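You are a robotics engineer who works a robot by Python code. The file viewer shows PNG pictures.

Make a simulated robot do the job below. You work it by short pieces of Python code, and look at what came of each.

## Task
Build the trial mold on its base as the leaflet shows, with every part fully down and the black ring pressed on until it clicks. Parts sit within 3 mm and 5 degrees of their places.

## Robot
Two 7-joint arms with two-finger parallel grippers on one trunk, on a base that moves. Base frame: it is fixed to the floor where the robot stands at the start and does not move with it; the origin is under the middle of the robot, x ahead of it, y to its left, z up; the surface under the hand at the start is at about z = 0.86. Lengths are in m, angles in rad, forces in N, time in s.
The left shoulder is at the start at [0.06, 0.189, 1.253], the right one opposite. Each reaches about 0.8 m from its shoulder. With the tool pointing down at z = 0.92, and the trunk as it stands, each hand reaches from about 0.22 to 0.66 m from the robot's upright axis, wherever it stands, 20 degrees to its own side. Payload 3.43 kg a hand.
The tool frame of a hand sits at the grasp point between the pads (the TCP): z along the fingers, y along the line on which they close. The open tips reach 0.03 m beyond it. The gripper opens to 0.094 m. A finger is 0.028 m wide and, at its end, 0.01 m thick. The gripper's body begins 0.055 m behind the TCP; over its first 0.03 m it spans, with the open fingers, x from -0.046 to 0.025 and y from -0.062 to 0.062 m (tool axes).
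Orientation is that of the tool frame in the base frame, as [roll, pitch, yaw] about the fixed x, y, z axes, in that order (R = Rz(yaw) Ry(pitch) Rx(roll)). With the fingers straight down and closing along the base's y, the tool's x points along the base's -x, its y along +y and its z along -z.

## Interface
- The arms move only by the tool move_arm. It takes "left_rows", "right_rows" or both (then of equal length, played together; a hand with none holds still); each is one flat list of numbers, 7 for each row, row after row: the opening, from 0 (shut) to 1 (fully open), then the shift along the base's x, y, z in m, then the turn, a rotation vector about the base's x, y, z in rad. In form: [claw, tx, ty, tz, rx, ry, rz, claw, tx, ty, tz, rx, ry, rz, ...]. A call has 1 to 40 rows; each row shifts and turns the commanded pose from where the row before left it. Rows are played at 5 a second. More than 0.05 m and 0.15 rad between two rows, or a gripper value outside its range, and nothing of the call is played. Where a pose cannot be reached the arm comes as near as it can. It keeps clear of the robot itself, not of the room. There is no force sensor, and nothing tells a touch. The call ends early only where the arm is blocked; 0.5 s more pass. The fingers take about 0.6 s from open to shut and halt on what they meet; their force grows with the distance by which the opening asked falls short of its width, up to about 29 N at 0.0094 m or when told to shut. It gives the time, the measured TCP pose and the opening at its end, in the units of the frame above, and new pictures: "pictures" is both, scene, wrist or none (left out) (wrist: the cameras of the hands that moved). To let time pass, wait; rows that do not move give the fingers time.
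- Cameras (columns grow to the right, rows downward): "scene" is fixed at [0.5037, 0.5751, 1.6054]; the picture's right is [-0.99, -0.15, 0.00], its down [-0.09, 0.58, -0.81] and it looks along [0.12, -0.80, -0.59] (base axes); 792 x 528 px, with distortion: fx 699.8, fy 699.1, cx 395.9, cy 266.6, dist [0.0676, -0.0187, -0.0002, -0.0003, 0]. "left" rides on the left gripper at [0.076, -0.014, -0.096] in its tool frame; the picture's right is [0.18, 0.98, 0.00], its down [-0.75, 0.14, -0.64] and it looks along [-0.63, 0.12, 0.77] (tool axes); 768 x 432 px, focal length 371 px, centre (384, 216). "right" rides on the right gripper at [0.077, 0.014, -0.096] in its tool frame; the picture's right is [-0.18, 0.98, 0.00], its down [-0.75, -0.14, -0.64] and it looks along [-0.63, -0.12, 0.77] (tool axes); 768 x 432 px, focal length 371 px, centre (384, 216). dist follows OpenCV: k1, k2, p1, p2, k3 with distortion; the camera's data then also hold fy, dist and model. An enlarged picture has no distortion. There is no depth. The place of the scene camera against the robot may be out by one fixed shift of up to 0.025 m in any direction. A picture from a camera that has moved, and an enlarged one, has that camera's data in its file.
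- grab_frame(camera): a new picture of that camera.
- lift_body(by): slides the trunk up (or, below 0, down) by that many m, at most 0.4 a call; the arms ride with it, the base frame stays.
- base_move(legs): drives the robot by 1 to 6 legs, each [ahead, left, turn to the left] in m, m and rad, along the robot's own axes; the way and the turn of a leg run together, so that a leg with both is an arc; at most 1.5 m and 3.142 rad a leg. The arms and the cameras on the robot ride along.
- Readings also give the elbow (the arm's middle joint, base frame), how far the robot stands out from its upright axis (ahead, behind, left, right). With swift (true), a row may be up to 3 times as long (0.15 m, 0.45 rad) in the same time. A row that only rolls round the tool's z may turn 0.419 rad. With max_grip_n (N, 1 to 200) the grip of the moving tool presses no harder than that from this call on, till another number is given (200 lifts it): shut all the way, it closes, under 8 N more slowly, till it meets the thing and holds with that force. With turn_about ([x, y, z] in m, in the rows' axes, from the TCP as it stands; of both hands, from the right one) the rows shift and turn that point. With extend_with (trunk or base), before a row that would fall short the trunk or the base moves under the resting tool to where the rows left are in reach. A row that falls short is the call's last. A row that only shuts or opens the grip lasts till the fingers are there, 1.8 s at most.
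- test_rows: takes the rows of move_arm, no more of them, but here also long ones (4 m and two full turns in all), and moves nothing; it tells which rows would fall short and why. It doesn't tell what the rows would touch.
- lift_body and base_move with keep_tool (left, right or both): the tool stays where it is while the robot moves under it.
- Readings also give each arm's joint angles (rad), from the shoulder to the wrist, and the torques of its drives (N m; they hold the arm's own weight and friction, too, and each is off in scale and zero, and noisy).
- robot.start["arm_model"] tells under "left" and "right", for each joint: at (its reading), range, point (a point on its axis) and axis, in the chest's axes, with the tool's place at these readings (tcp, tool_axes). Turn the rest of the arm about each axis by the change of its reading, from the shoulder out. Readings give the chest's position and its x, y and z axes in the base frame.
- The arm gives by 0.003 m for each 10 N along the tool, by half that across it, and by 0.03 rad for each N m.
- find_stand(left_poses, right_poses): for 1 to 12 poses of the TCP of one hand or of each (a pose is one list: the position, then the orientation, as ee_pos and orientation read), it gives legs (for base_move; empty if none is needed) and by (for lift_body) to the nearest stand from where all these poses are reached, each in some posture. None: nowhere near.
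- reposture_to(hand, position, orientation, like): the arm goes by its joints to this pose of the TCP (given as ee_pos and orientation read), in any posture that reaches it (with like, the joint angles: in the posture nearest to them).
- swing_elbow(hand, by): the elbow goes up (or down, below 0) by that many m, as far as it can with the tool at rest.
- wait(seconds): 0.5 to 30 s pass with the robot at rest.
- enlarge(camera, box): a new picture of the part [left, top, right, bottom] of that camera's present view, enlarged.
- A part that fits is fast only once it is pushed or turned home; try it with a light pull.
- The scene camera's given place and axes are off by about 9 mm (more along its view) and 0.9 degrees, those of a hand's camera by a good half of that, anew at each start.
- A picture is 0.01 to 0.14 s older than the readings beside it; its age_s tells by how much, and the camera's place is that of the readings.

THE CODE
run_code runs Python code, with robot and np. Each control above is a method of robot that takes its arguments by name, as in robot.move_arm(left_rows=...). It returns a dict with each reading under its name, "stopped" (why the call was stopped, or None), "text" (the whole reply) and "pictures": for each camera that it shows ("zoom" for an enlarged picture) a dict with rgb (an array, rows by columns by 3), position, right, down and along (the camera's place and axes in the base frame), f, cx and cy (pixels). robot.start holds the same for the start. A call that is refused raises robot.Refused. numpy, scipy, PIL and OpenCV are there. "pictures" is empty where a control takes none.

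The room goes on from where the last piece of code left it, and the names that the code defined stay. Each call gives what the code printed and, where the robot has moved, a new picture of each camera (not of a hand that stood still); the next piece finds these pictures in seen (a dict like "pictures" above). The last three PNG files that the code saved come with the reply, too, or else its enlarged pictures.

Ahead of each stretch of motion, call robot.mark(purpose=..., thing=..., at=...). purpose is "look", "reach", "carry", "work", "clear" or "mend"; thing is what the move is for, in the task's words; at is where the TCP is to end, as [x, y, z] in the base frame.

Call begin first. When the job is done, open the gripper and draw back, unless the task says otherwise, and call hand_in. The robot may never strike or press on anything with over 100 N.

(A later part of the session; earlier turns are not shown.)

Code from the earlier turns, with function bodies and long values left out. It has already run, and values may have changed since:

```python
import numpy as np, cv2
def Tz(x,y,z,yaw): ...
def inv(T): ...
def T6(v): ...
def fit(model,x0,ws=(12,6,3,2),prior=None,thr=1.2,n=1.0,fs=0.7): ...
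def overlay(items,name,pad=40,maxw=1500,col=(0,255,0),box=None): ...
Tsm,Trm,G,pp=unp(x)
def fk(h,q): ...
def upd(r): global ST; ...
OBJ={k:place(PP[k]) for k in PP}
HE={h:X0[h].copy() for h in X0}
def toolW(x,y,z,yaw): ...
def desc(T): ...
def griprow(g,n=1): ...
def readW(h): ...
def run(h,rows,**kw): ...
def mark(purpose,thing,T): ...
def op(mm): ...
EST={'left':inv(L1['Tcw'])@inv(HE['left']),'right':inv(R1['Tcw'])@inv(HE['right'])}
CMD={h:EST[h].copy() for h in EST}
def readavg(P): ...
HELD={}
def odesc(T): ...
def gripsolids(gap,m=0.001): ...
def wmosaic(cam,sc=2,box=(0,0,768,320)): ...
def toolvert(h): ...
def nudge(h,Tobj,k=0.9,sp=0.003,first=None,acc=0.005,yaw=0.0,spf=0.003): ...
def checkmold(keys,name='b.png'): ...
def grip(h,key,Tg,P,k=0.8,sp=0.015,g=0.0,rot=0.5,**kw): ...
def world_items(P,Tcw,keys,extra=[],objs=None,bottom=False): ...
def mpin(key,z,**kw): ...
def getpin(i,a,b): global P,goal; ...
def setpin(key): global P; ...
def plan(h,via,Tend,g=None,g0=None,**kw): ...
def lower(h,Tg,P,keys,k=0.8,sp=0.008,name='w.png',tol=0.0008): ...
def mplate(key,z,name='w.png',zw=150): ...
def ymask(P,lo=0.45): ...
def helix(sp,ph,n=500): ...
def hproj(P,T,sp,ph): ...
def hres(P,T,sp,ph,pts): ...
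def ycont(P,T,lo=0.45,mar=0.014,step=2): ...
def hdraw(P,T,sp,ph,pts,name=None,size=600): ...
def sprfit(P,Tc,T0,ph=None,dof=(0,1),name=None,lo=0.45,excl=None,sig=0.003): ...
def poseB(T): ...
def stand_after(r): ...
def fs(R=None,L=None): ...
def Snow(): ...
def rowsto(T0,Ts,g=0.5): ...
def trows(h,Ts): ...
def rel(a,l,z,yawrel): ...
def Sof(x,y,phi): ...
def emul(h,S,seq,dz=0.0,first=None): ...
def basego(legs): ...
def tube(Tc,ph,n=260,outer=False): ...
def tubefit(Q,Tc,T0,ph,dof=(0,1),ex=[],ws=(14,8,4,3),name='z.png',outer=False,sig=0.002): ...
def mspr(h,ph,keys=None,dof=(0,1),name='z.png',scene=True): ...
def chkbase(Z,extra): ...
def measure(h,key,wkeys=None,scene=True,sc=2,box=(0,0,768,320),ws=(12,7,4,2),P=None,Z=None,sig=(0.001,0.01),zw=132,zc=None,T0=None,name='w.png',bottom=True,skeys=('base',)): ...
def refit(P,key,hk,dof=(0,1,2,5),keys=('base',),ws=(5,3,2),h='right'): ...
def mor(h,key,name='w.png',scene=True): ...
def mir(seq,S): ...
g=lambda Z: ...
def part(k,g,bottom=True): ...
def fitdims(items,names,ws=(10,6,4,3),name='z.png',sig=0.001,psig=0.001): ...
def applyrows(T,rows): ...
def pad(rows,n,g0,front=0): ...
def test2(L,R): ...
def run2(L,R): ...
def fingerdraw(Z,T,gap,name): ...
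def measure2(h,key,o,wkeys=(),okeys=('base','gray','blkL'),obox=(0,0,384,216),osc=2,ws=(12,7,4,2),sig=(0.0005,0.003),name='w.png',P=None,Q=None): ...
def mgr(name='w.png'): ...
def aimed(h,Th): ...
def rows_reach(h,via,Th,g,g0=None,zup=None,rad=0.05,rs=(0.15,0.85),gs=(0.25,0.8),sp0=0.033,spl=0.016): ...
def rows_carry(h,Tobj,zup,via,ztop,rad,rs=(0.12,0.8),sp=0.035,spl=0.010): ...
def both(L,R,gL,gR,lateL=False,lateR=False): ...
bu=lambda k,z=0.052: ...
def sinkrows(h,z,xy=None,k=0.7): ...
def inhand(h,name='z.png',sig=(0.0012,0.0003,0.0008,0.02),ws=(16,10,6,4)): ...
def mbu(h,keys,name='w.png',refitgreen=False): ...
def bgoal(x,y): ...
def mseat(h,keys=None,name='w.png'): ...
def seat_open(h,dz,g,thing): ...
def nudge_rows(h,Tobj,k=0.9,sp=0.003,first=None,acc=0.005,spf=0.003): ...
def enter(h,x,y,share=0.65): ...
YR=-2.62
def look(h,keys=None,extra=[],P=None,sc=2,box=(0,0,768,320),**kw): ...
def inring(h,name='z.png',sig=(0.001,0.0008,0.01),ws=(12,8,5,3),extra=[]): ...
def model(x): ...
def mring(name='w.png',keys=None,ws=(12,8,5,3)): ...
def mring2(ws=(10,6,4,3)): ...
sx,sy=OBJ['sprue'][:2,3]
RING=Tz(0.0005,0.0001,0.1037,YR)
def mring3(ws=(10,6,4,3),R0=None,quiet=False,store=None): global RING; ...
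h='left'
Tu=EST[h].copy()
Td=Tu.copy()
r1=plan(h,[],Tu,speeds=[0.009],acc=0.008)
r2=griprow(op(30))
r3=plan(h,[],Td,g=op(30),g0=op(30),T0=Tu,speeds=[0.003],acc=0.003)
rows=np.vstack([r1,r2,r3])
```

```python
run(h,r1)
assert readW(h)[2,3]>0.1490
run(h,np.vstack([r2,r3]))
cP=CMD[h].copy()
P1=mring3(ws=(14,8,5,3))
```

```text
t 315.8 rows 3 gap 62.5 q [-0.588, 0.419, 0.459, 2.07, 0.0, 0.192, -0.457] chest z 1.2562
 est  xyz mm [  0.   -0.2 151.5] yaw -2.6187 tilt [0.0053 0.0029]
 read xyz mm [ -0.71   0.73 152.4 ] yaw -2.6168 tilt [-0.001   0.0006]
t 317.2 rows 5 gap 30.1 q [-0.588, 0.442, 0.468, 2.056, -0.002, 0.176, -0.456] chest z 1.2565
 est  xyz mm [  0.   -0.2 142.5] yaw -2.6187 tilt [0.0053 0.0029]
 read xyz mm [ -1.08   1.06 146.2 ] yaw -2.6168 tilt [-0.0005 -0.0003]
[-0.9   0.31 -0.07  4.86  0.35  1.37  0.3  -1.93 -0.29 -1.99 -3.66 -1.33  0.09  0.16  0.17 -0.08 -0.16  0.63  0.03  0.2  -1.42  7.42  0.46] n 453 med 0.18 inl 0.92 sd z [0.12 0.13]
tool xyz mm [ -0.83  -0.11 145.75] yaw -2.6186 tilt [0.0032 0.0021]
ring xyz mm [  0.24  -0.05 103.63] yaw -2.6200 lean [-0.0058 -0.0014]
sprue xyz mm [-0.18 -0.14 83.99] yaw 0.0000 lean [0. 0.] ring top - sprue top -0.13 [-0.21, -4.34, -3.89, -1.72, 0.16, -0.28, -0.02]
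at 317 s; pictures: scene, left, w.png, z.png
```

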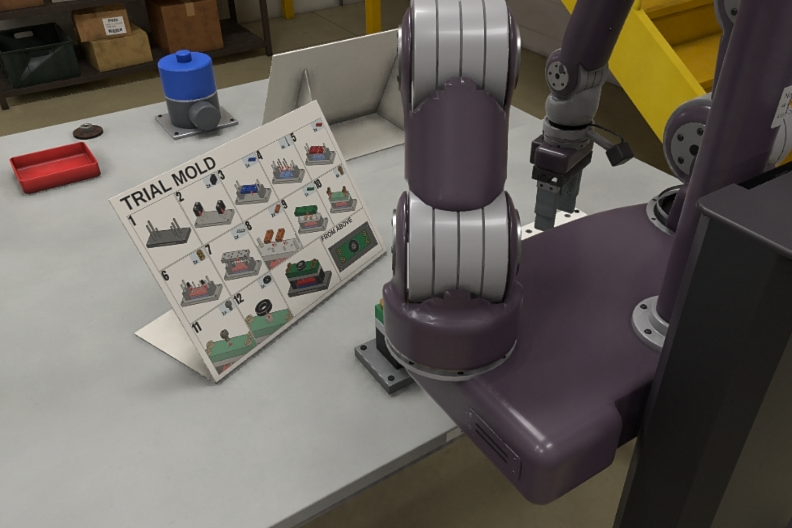

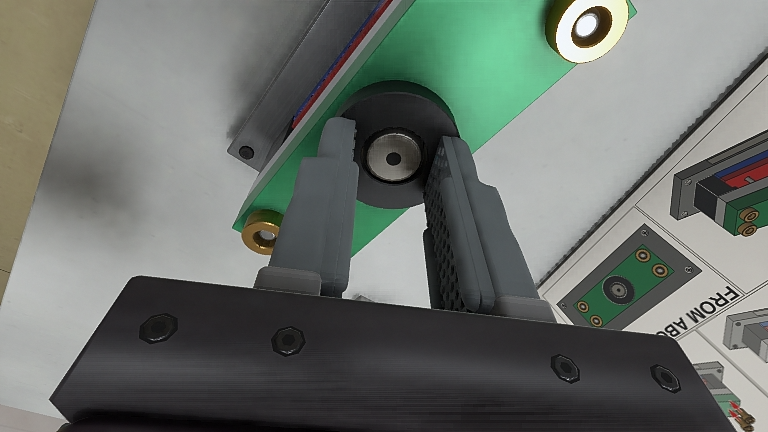

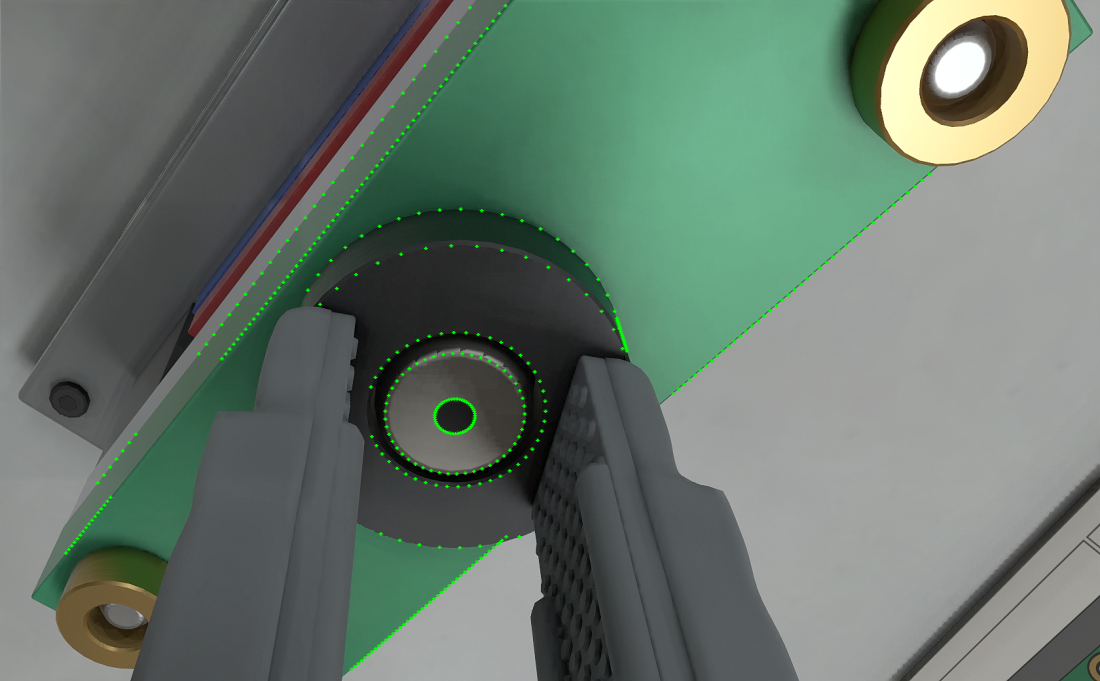

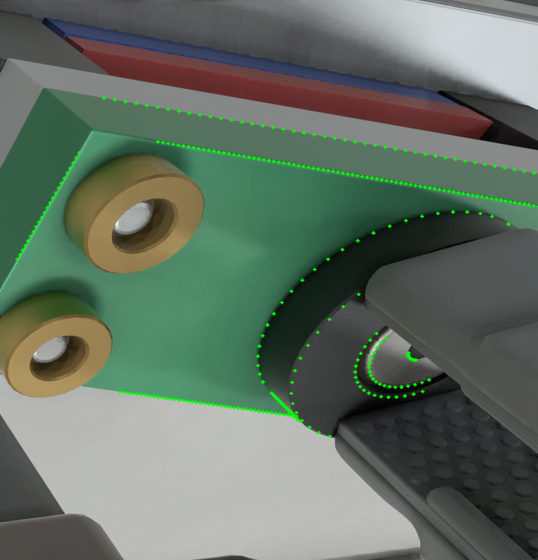

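```python
Te=EST[h].copy(); Te[2,3]-=0.0085
run(h,plan(h,[],Te,speeds=[0.003],acc=0.003))
P2=mring3(ws=(10,6,4,3))
Tu=EST[h].copy(); Tu[2,3]+=0.0085+0.004+0.0045
run(h,plan(h,[],Tu,speeds=[0.007],acc=0.005))
P3=mring3(ws=(14,8,5,3))
```

```text
t 318.2 rows 3 gap 30.1 q [-0.585, 0.445, 0.468, 2.051, 0.003, 0.178, -0.464] chest z 1.257
 est  xyz mm [ -0.83  -0.11 137.25] yaw -2.6186 tilt [0.0032 0.0021]
 read xyz mm [ -1.08   1.06 146.2 ] yaw -2.6168 tilt [-0.0019  0.0001]
[-0.8   0.31 -0.08  5.1   0.39  1.64  1.08 -2.41 -0.77 -2.15 -3.13 -2.36  0.07  0.15  0.05 -0.02 -0.19  0.6  -0.02  0.06 -0.05  1.16 -1.03] n 454 med 0.17 inl 0.92 sd z [0.12 0.13]
tool xyz mm [ -0.77  -0.09 145.74] yaw -2.6191 tilt [0.0024 0.0025]
ring xyz mm [  0.29  -0.09 103.58] yaw -2.6200 lean [-0.0055  0.0002]
sprue xyz mm [-0.13 -0.17 83.96] yaw 0.0000 lean [0. 0.] ring top - sprue top -0.15 [-0.08, 0.99, 0.21, -0.61, 0.2, -0.48, -0.03]
t 319.2 rows 4 gap 30.1 q [-0.588, 0.419, 0.463, 2.068, 0.0, 0.188, -0.457] chest z 1.2553
 est  xyz mm [ -0.77  -0.09 162.74] yaw -2.6191 tilt [0.0024 0.0025]
 read xyz mm [  0.45   1.43 151.9 ] yaw -2.6168 tilt [-0.0005 -0.0003]
[-1.03  0.09  0.6   4.24 -0.37  1.96  0.86 -1.9  -0.39 -1.55 -3.59 -2.14  0.08  0.16  0.31 -0.02 -0.21  0.5  -0.01  0.05 -0.03  2.97 -2.07] n 477 med 0.19 inl 0.90 sd z [0.11 0.11]
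tool xyz mm [ -0.05   0.73 151.59] yaw -2.6185 tilt [0.0033 0.0026]
ring xyz mm [  0.32  -0.13 103.54] yaw -2.6200 lean [-0.0052  0.0038]
sprue xyz mm [-0.13 -0.19 83.86] yaw 0.0000 lean [0. 0.] ring top - sprue top -0.08 [0.16, -7.95, -6.61, -2.25, 0.06, 0.09, -0.07]
at 319 s; pictures: scene, left, w.png, z.png
```

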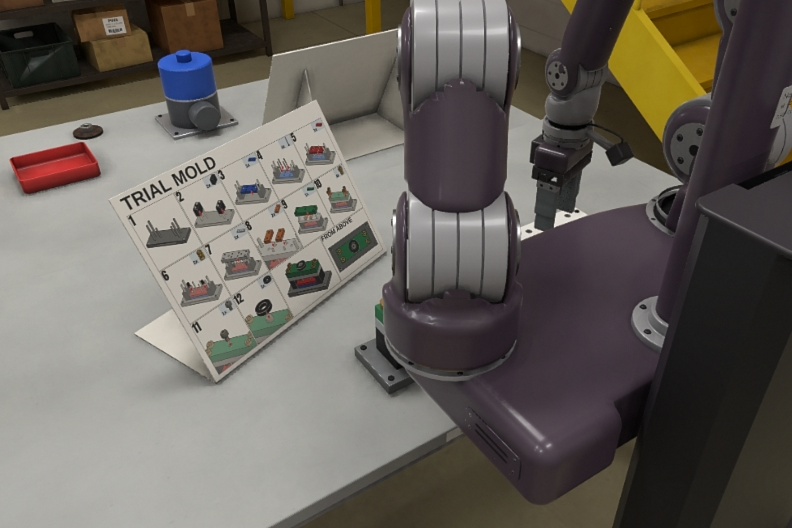

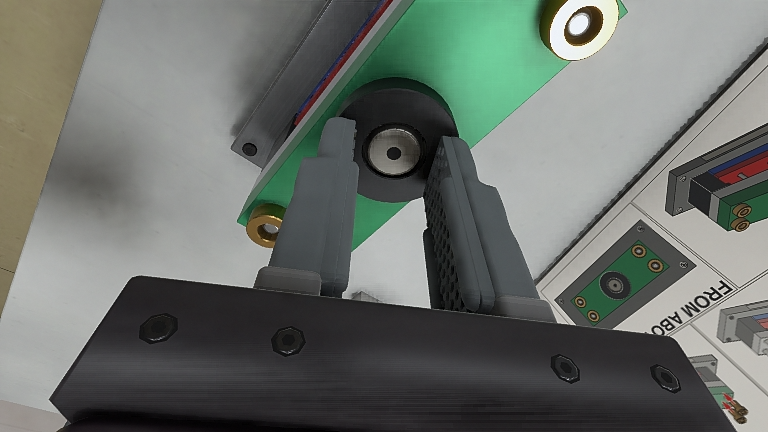

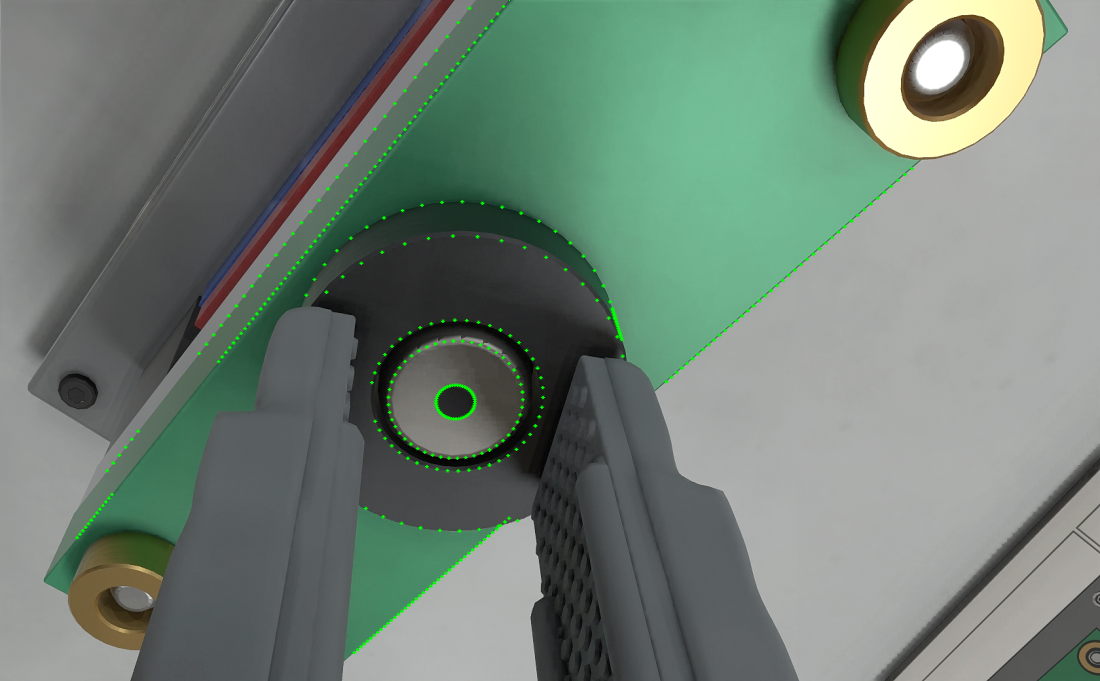

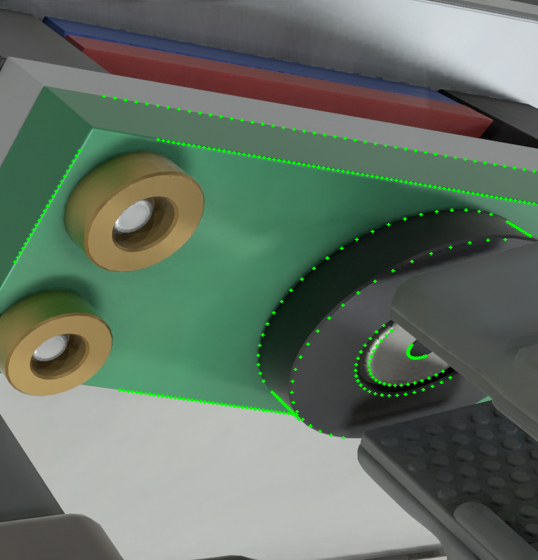

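```python
Tg=EST[h].copy(); Tg[:3,3]=[RING[0,3]-0.0003,RING[1,3]-0.0003,0.1362]
rows=np.vstack([griprow(op(61)),plan(h,[],Tg,g=op(61),g0=op(61),speeds=[0.007],acc=0.006)])
mark('work','black ring',Tg); run(h,rows)
P4=mring3(ws=(10,6,4,3))
run(h,griprow(0),max_grip_n=2)
P5=mring3(ws=(10,6,4,3))
```

```text
t 320.6 rows 4 gap 60.9 q [-0.581, 0.466, 0.48, 2.037, 0.002, 0.157, -0.466] chest z 1.2554
 est  xyz mm [  0.02  -0.43 136.2 ] yaw -2.6185 tilt [0.0033 0.0026]
 read xyz mm [ -0.74  -2.32 136.5 ] yaw -2.6158 tilt [0.0027 0.0004]
[ -0.33  -0.4    0.05   5.36   0.68   2.49  -0.54  -2.23  -0.66  -4.89   7.25  -2.79   0.34   0.12   0.13  -0.38  -0.19   0.79   0.26  -0.3    0.38 -11.62
   3.83] n 457 med 0.19 inl 0.92 sd z [0.09 0.09]
tool xyz mm [ -0.34  -2.53 136.46] yaw -2.6190 tilt [0.0066 0.0021]
ring xyz mm [ -0.06   0.   103.92] yaw -2.6200 lean [-0.0027 -0.0082]
sprue xyz mm [-0.48 -0.17 84.15] yaw 0.0000 lean [0. 0.] ring top - sprue top 0.00 [0.07, -8.9, -6.25, -1.66, 0.1, -0.06, 0.02]
t 322.2 rows 1 gap 51.3 q [-0.583, 0.469, 0.478, 2.032, -0.002, 0.169, -0.463] chest z 1.2555
 est  xyz mm [ -0.34  -2.53 136.46] yaw -2.6190 tilt [0.0066 0.0021]
 read xyz mm [ -0.75  -2.18 136.5 ] yaw -2.6178 tilt [ 0.0071 -0.0051]
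[-1.23 -1.63  1.29 -2.55 -4.25  2.01  2.04 -2.23  1.1   0.53 -7.04 -1.43  0.73  0.26  0.79 -0.87 -0.36 -0.58  0.58  0.28 -1.4  10.51 -5.52] n 369 med 0.25 inl 0.86 sd z [0.11 0.12]
tool xyz mm [ -1.44  -1.32 135.24] yaw -2.6199 tilt [ 0.0015 -0.0016]
ring xyz mm [ -0.41  -0.52 102.52] yaw -2.6200 lean [-0.0032  0.0036]
sprue xyz mm [-0.97 -0.34 82.78] yaw 0.0000 lean [0. 0.] ring top - sprue top -0.03 [0.19, -8.83, -6.99, -2.82, 0.13, -0.4, 0.02]
at 322 s; pictures: scene, left, w.png, z.png
```

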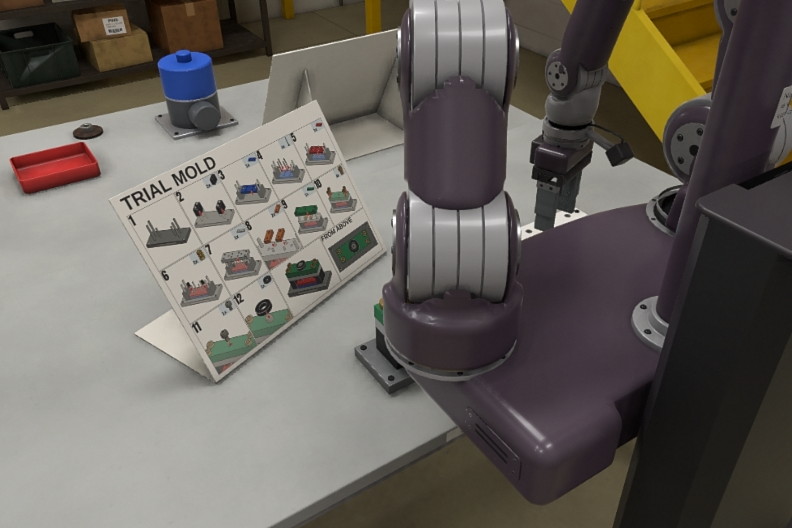

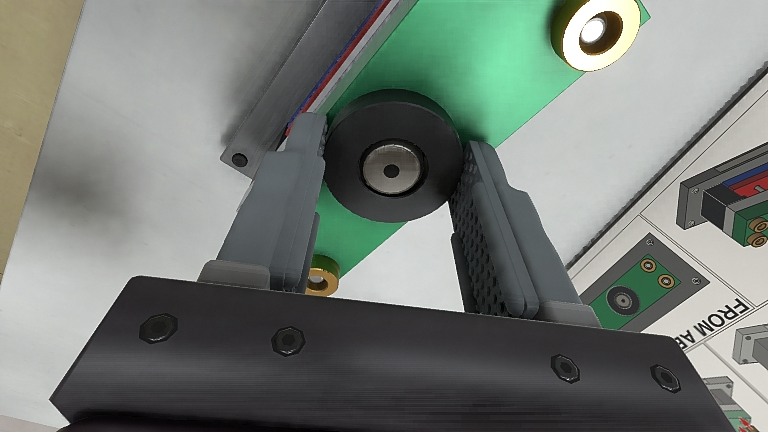

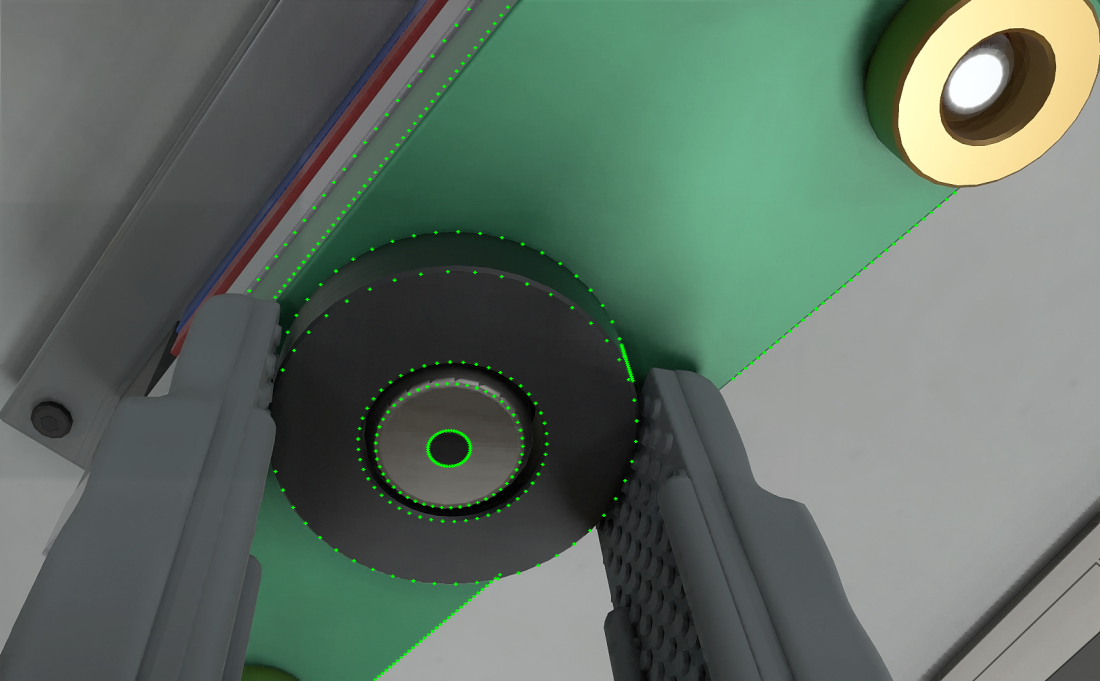

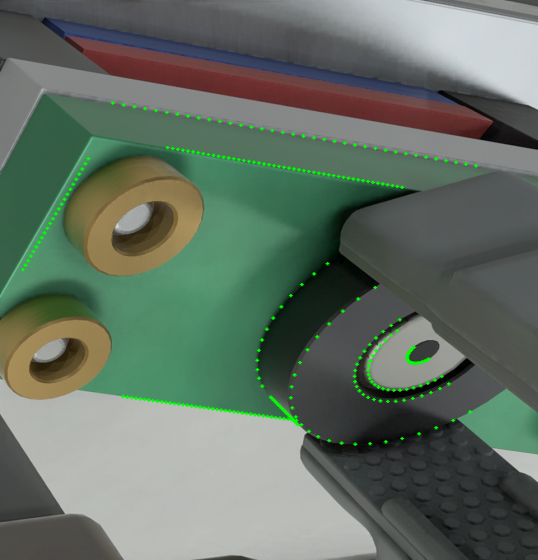

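```python
r0=readW(h).copy(); Te=EST[h].copy(); Te[2,3]+=0.005; Te[1,3]+=0.001
run(h,plan(h,[],Te,speeds=[0.002],acc=0.002))
print('moved',((readW(h)-r0)[:3,3]*1000).round(1))
P6=mring3(ws=(24,14,8,5,3),R0=P3['ring'])
```

```text
t 323.0 rows 3 gap 51.3 q [-0.592, 0.454, 0.475, 2.044, -0.01, 0.171, -0.443] chest z 1.2555
 est  xyz mm [ -1.44  -0.32 140.24] yaw -2.6199 tilt [ 0.0015 -0.0016]
 read xyz mm [ -2.24  -0.85 140.9 ] yaw -2.6168 tilt [ 0.001  -0.0029]
moved [-1.5  1.3  4.4]
[  0.44  -0.83   1.58 -10.47  -7.28   4.06   2.37  -0.46   0.71   3.31 -13.     1.2   -0.    -0.04   3.11   0.15  -0.18  -0.35   0.12  -0.67   2.29  12.5
  -9.49] n 419 med 0.34 inl 0.83 sd z [0.15 0.16]
tool xyz mm [ -1.28   0.06 139.75] yaw -2.6220 tilt [-0.0114 -0.0012]
ring xyz mm [ -0.13   0.41 105.83] yaw -2.6201 lean [-0.0032  0.0193]
sprue xyz mm [ 0.04 -0.17 83.01] yaw 0.0000 lean [0. 0.] ring top - sprue top 3.05 [-0.2, -8.63, -6.48, -1.9, 0.16, 0.28, -0.03]
at 323 s; pictures: scene, left, w.png, z.png
```

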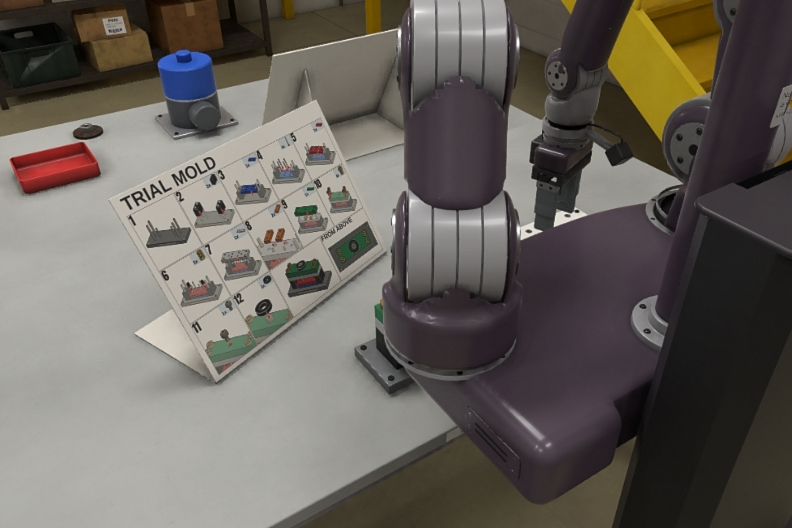

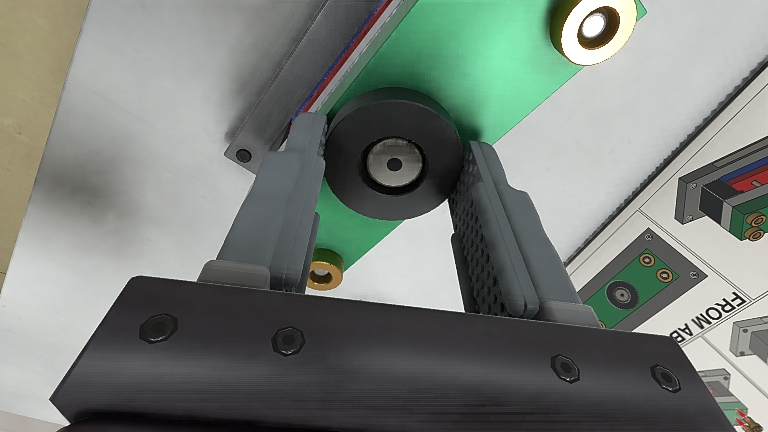

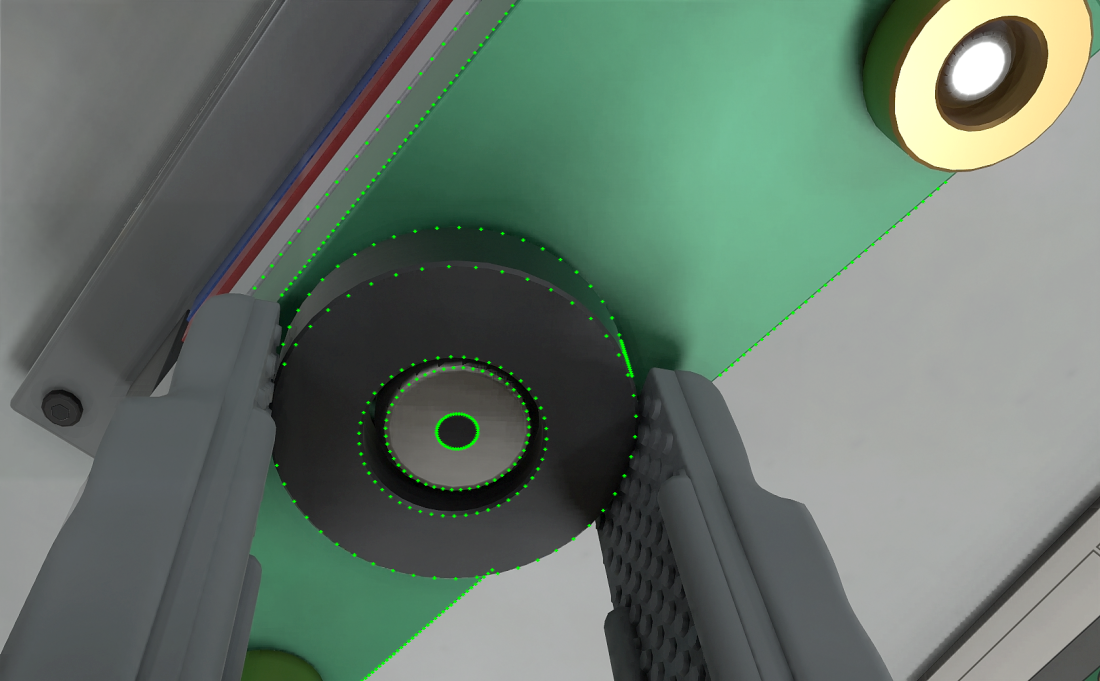

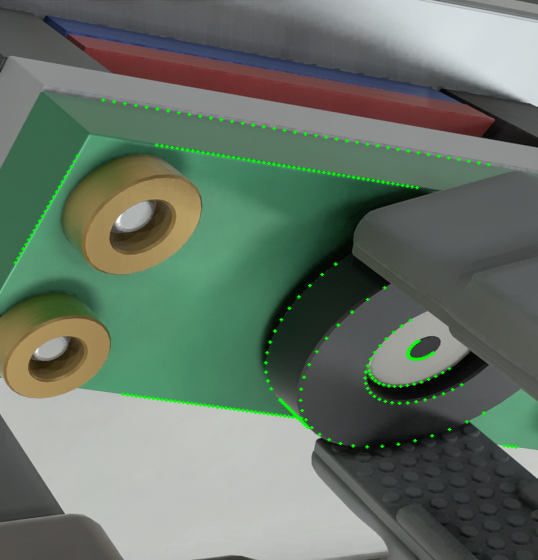

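```python
mark('mend','black ring',toolW(sx,sy,0.137,YR))
run(h,griprow(op(58)))
P7=mring3(ws=(24,14,8,5,3),R0=P3['ring']@Tz(0,0,0.0012,0))
```

```text
t 323.5 rows 1 gap 58.0 q [-0.593, 0.452, 0.475, 2.046, -0.009, 0.173, -0.443] chest z 1.2554
 est  xyz mm [ -1.28   0.06 139.75] yaw -2.6220 tilt [-0.0114 -0.0012]
 read xyz mm [ -1.91   0.72 140.9 ] yaw -2.6188 tilt [ 0.002  -0.0046]
[-0.46 -1.26  0.2  -2.37 -3.41  4.08  1.28 -0.85  1.04 -2.18 -5.85 -0.1   0.16  0.07  2.43 -0.16 -0.08  0.2   0.24  0.32 -0.24 -3.81 -1.14] n 465 med 0.20 inl 0.89 sd z [0.09 0.1 ]
tool xyz mm [ -2.14   1.37 140.76] yaw -2.6232 tilt [-0.002  -0.0027]
ring xyz mm [  0.26  -0.52 104.5 ] yaw -2.6200 lean [-0.0023  0.001 ]
sprue xyz mm [-0.27 -0.06 83.56] yaw 0.0000 lean [0. 0.] ring top - sprue top 1.17 [0.51, -8.89, -6.55, -2.26, 0.17, 0.08, -0.04]
at 324 s; pictures: scene, left, w.png, z.png
```

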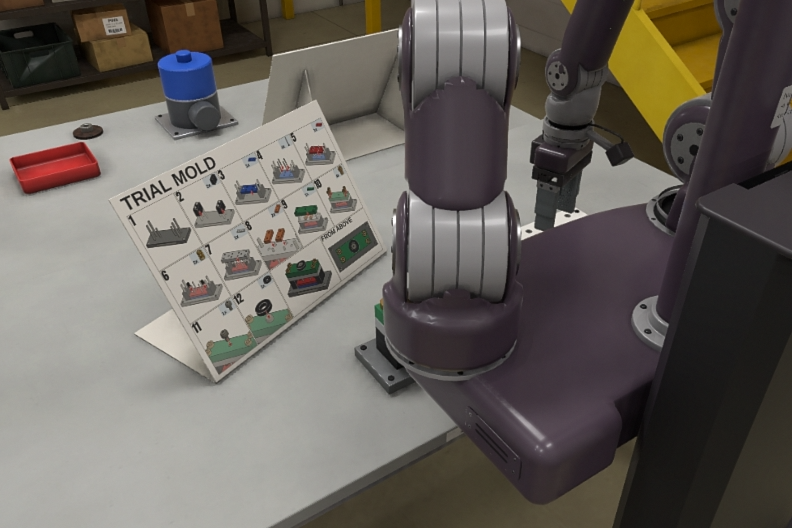

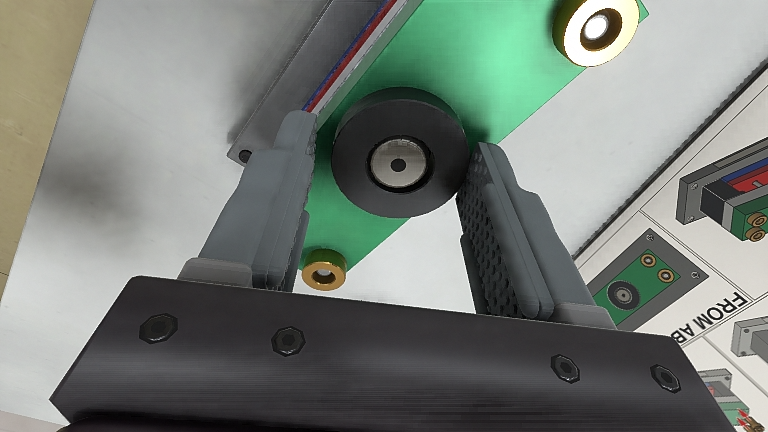

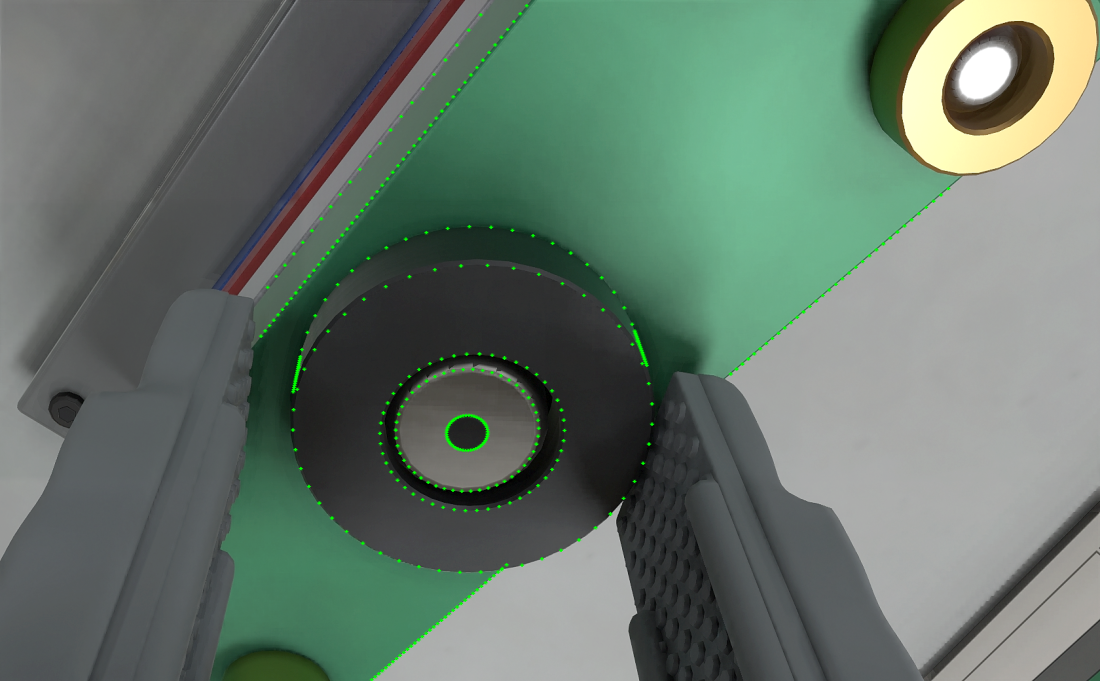

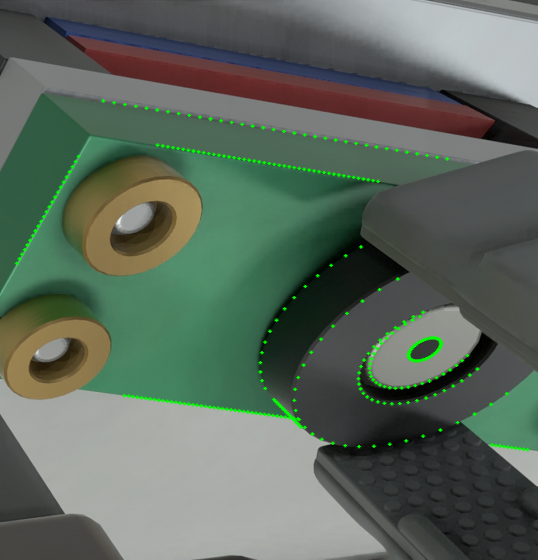

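```python
Tg=EST[h].copy(); d=np.array([0.0002,-0.0004,0.1375])-Tg[:3,3]; Tg[:3,3]+=d*[0.7,0.7,1]
run(h,plan(h,[],Tg,speeds=[0.003],acc=0.003))
P8=mring3(ws=(14,8,5,3))
```

```text
t 324.2 rows 2 gap 58.0 q [-0.581, 0.461, 0.478, 2.039, -0.005, 0.169, -0.459] chest z 1.2554
 est  xyz mm [ -0.5    0.13 137.5 ] yaw -2.6232 tilt [-0.002  -0.0027]
 read xyz mm [ -0.03  -2.28 136.8 ] yaw -2.6168 tilt [ 0.0039 -0.0035]
[-0.44 -1.99 -0.29 -8.71 -3.25  3.05  1.49  0.1  -0.83  7.21 -2.24  2.85  0.49 -0.02  3.01 -0.57 -0.07  0.25  0.45 -0.13 -0.18  8.13  9.17] n 440 med 0.33 inl 0.86 sd z [0.14 0.14]
tool xyz mm [ -0.35  -1.52 137.65] yaw -2.6200 tilt [-0.0052 -0.0054]
ring xyz mm [ -0.2   -0.63 104.32] yaw -2.6200 lean [-0.0143  0.0035]
sprue xyz mm [-0.67 -0.06 83.61] yaw 0.0000 lean [0. 0.] ring top - sprue top 0.94 [-0.09, -8.73, -6.22, -1.81, -0.02, -0.04, 0.02]
at 324 s; pictures: scene, left, w.png, z.png
```

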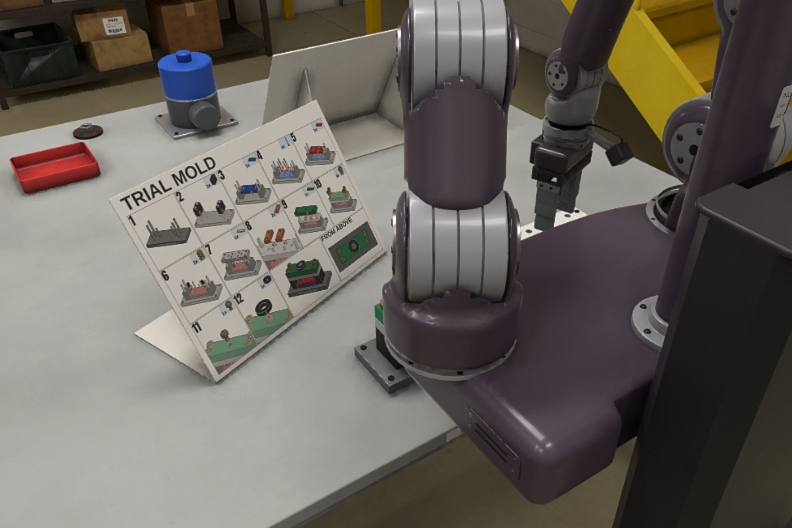

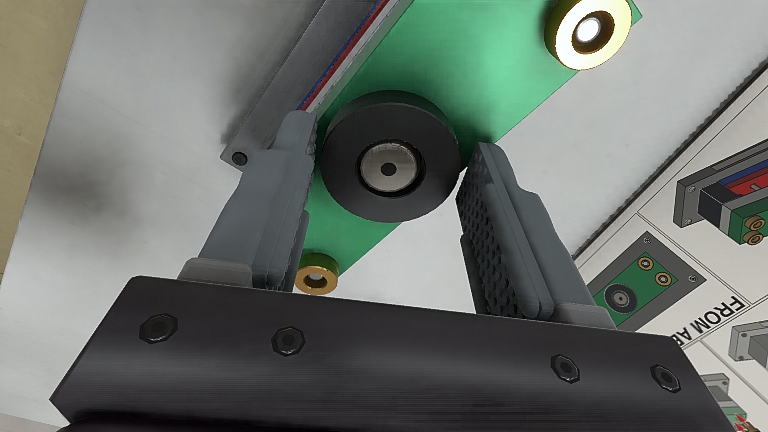

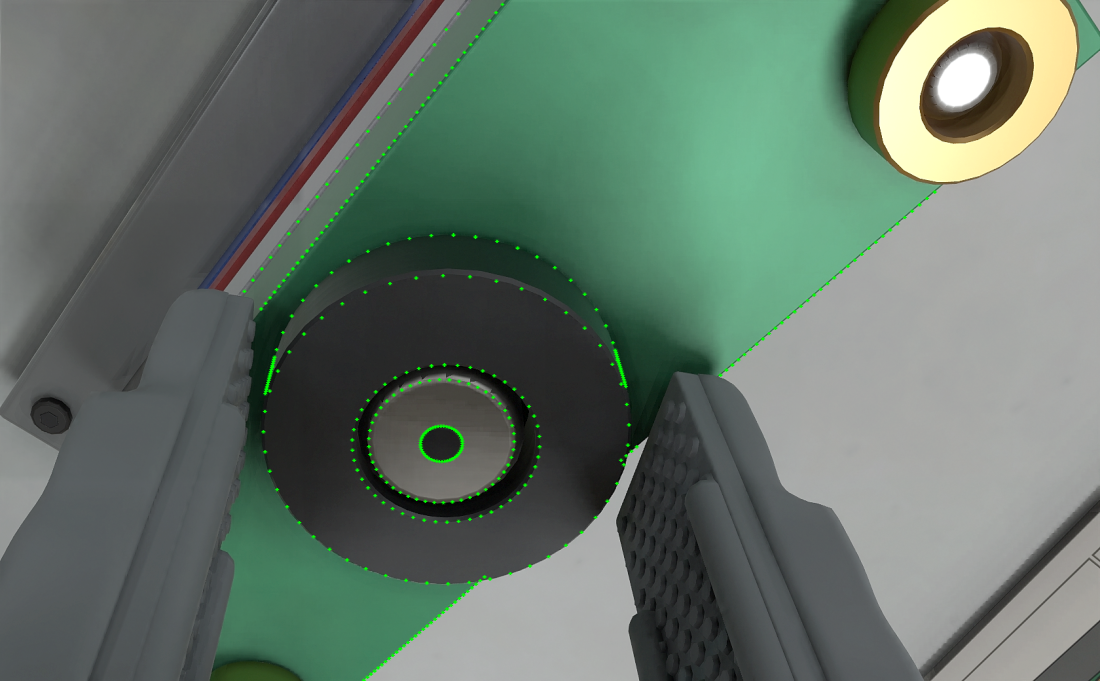

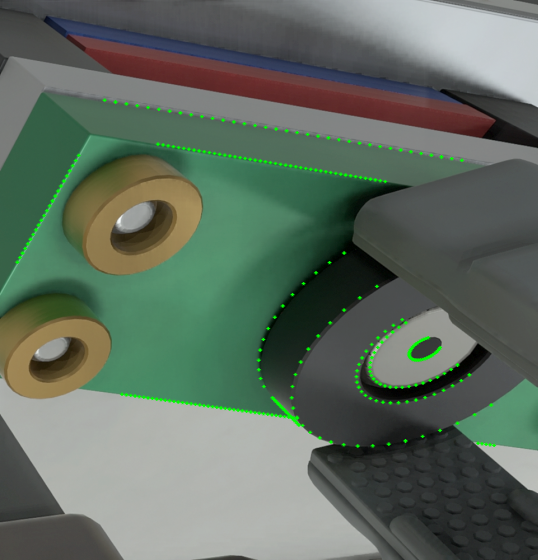

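```python
run(h,griprow(0),max_grip_n=1)
HELD['left']=('ring',inv(EST[h])@RING); toolvert('left'); HELD['left'][1][1,3]=0
Ha,im=inring('left',None,sig=(0.001,0.002,0.02),ws=(16,10,6,4)); HELD['left']=('ring',Ha)
Te=EST[h].copy(); Te[2,3]+=0.006; Te[1,3]+=0.0005
run(h,plan(h,[],Te,speeds=[0.002],acc=0.002))
Hb,im=inring('left','a.png',sig=(0.001,0.005,0.02),ws=(30,20,12,8,5)); HELD['left']=('ring',Hb)
P=mring2()
```

```text
t 325.6 rows 1 gap 51.6 q [-0.581, 0.461, 0.478, 2.039, -0.003, 0.168, -0.463] chest z 1.2554
 est  xyz mm [ -0.35  -1.52 137.65] yaw -2.6200 tilt [-0.0052 -0.0054]
 read xyz mm [ -0.31  -2.44 137.2 ] yaw -2.6168 tilt [ 0.0029 -0.0018]
left ring dx [-1.39  0.09 -0.45 -0.47 -2.86] n 92 med 1.23 inl 0.51 sd [0.09 0.06 0.15 5.47 3.5 ] | foot [ 1.89  0.09 33.78] axis [ 0.0029  0.0005 -1.    ]
t 326.7 rows 3 gap 51.6 q [-0.583, 0.443, 0.475, 2.051, -0.005, 0.175, -0.459] chest z 1.2554
 est  xyz mm [ -0.35  -1.02 143.65] yaw -2.6200 tilt [-0.0052 -0.0054]
 read xyz mm [  0.14  -1.63 142.8 ] yaw -2.6168 tilt [ 0.001  -0.0029]
left ring dx [-0.6  -0.3   1.12 -8.81 41.1 ] n 90 med 0.42 inl 0.78 sd [0.07 0.04 0.11 3.63 2.76] | foot [ 2.49 -0.21 32.65] axis [-0.0382  0.0093 -0.9992]
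left ring dx [-0.02 -0.02  0.02  0.2   0.85] n 85 med 0.33 inl 0.88 sd [0.08 0.04 0.11 3.76 3.01] | foot [ 2.51 -0.23 32.64] axis [-0.0391  0.0091 -0.9992]
[-0.49 -0.13 -0.5   9.04  1.85  5.35  0.07 -1.18 -0.66 -5.88  8.25  0.82 -0.   -0.09  3.2   0.02  0.06] n 204 med 0.17 inl 0.91
tool xyz mm [  1.28  -1.21 143.38] yaw -2.6230 tilt [ 0.0103 -0.0001]
ring xyz mm [  3.35   0.56 110.76] yaw -2.6236 lean [-0.0296 -0.0376]
sprue xyz mm [-0.08  0.08 83.36] yaw 0.0000 lean [0. 0.] [0.63, -8.82, -6.73, -2.01, 0.15, 0.08, -0.06]
at 327 s; pictures: scene, left, a.png, w.png, z.png
```

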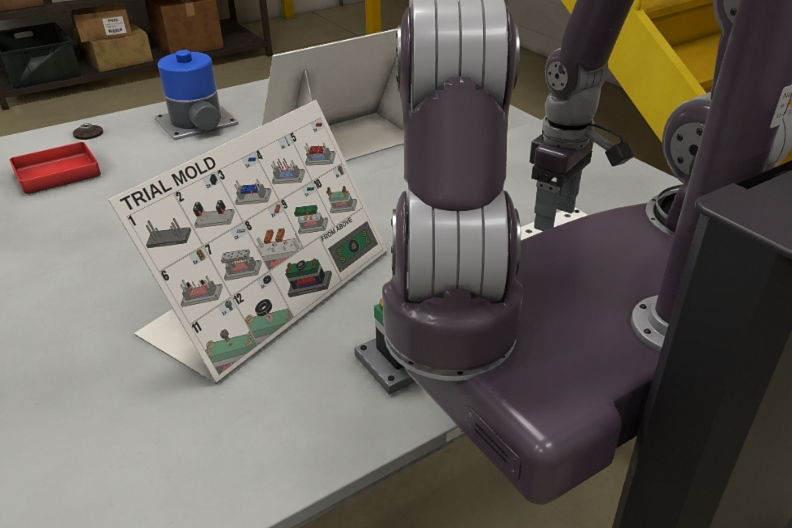

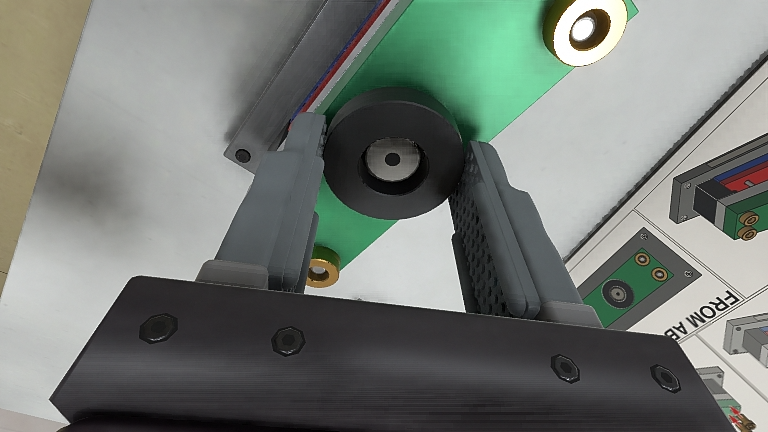

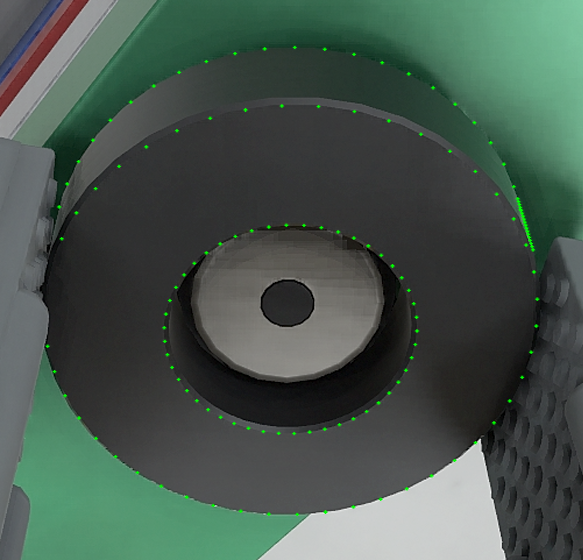

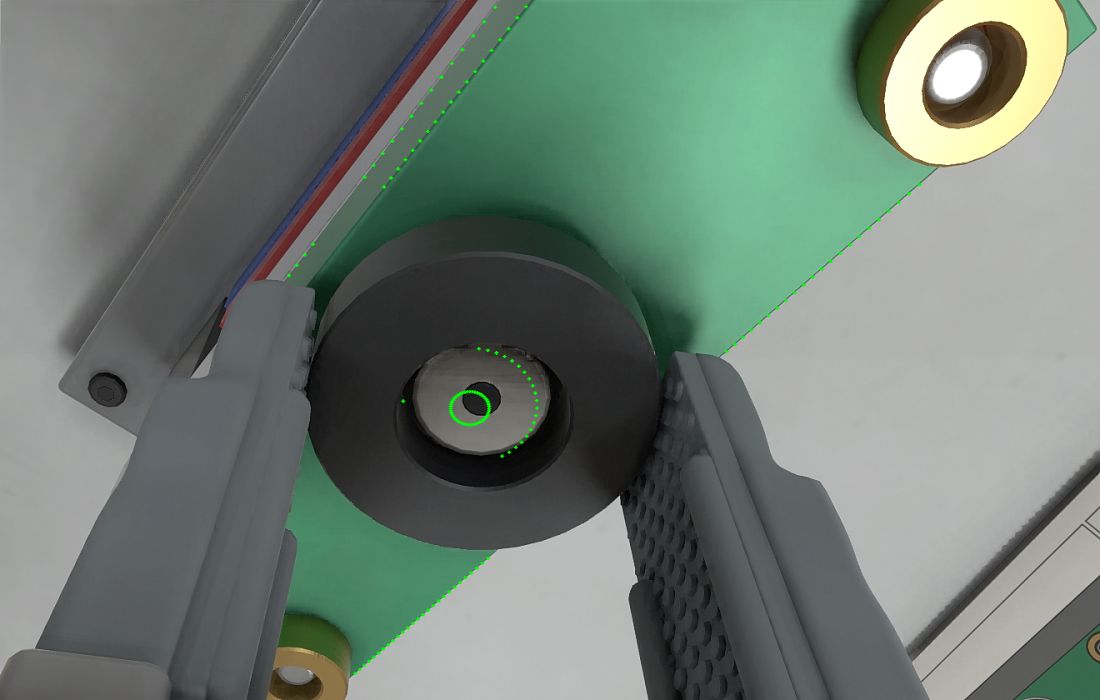

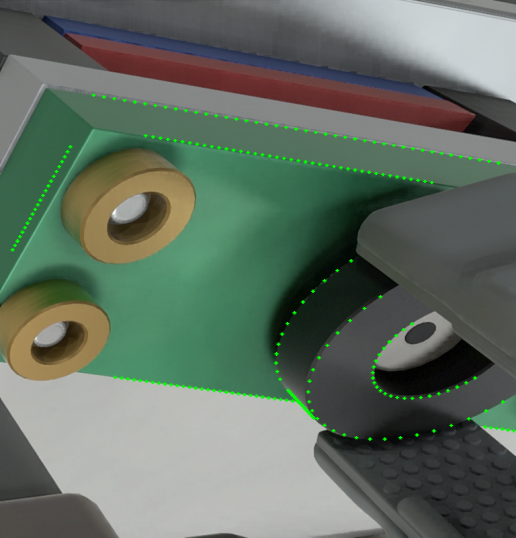

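```python
Te=EST[h].copy(); Te[2,3]+=0.017
run(h,plan(h,[],Te,speeds=[0.006],acc=0.004),max_grip_n=12)
Hb,im=inring('left',None,sig=(0.001,0.002,0.03),ws=(20,12,8,5)); HELD['left']=('ring',Hb)
P=mring2(ws=(24,16,10,6,4,3))
```

```text
t 327.9 rows 4 gap 50.8 q [-0.581, 0.394, 0.452, 2.075, -0.003, 0.222, -0.461] chest z 1.2554
 est  xyz mm [  1.28  -1.21 160.38] yaw -2.6230 tilt [ 0.0103 -0.0001]
 read xyz mm [  0.55  -0.26 161.  ] yaw -2.6168 tilt [ 0.0029 -0.0018]
left ring dx [ 0.21 -0.   -0.25 -1.21 -6.23] n 86 med 0.47 inl 0.66 sd [0.09 0.05 0.12 3.98 2.85] | foot [ 2.31 -0.23 32.89] axis [-0.0329  0.0103 -0.9994]
left ring dx [-0.03 -0.01  0.03  0.81  0.42] n 84 med 0.27 inl 0.83 sd [0.08 0.05 0.11 3.76 2.8 ] | foot [ 2.34 -0.24 32.86] axis [-0.0333  0.0095 -0.9994]
[-1.32 -1.34  1.2   2.56  0.62  5.39  2.53 -3.09 -1.48  2.8  -0.96  2.22 -0.46 -0.05  4.03  0.34  0.  ] n 224 med 0.23 inl 0.96
tool xyz mm [ -0.08  -0.42 160.74] yaw -2.6222 tilt [ 0.0036 -0.001 ]
ring xyz mm [  1.86   1.07 127.89] yaw -2.6224 lean [-0.0252 -0.0284]
sprue xyz mm [ 0.23  0.02 83.36] yaw 0.0000 lean [0. 0.] [0.26, -8.3, -7.02, -2.55, 0.1, 0.09, -0.04]
at 328 s; pictures: scene, left, w.png, z.png
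```

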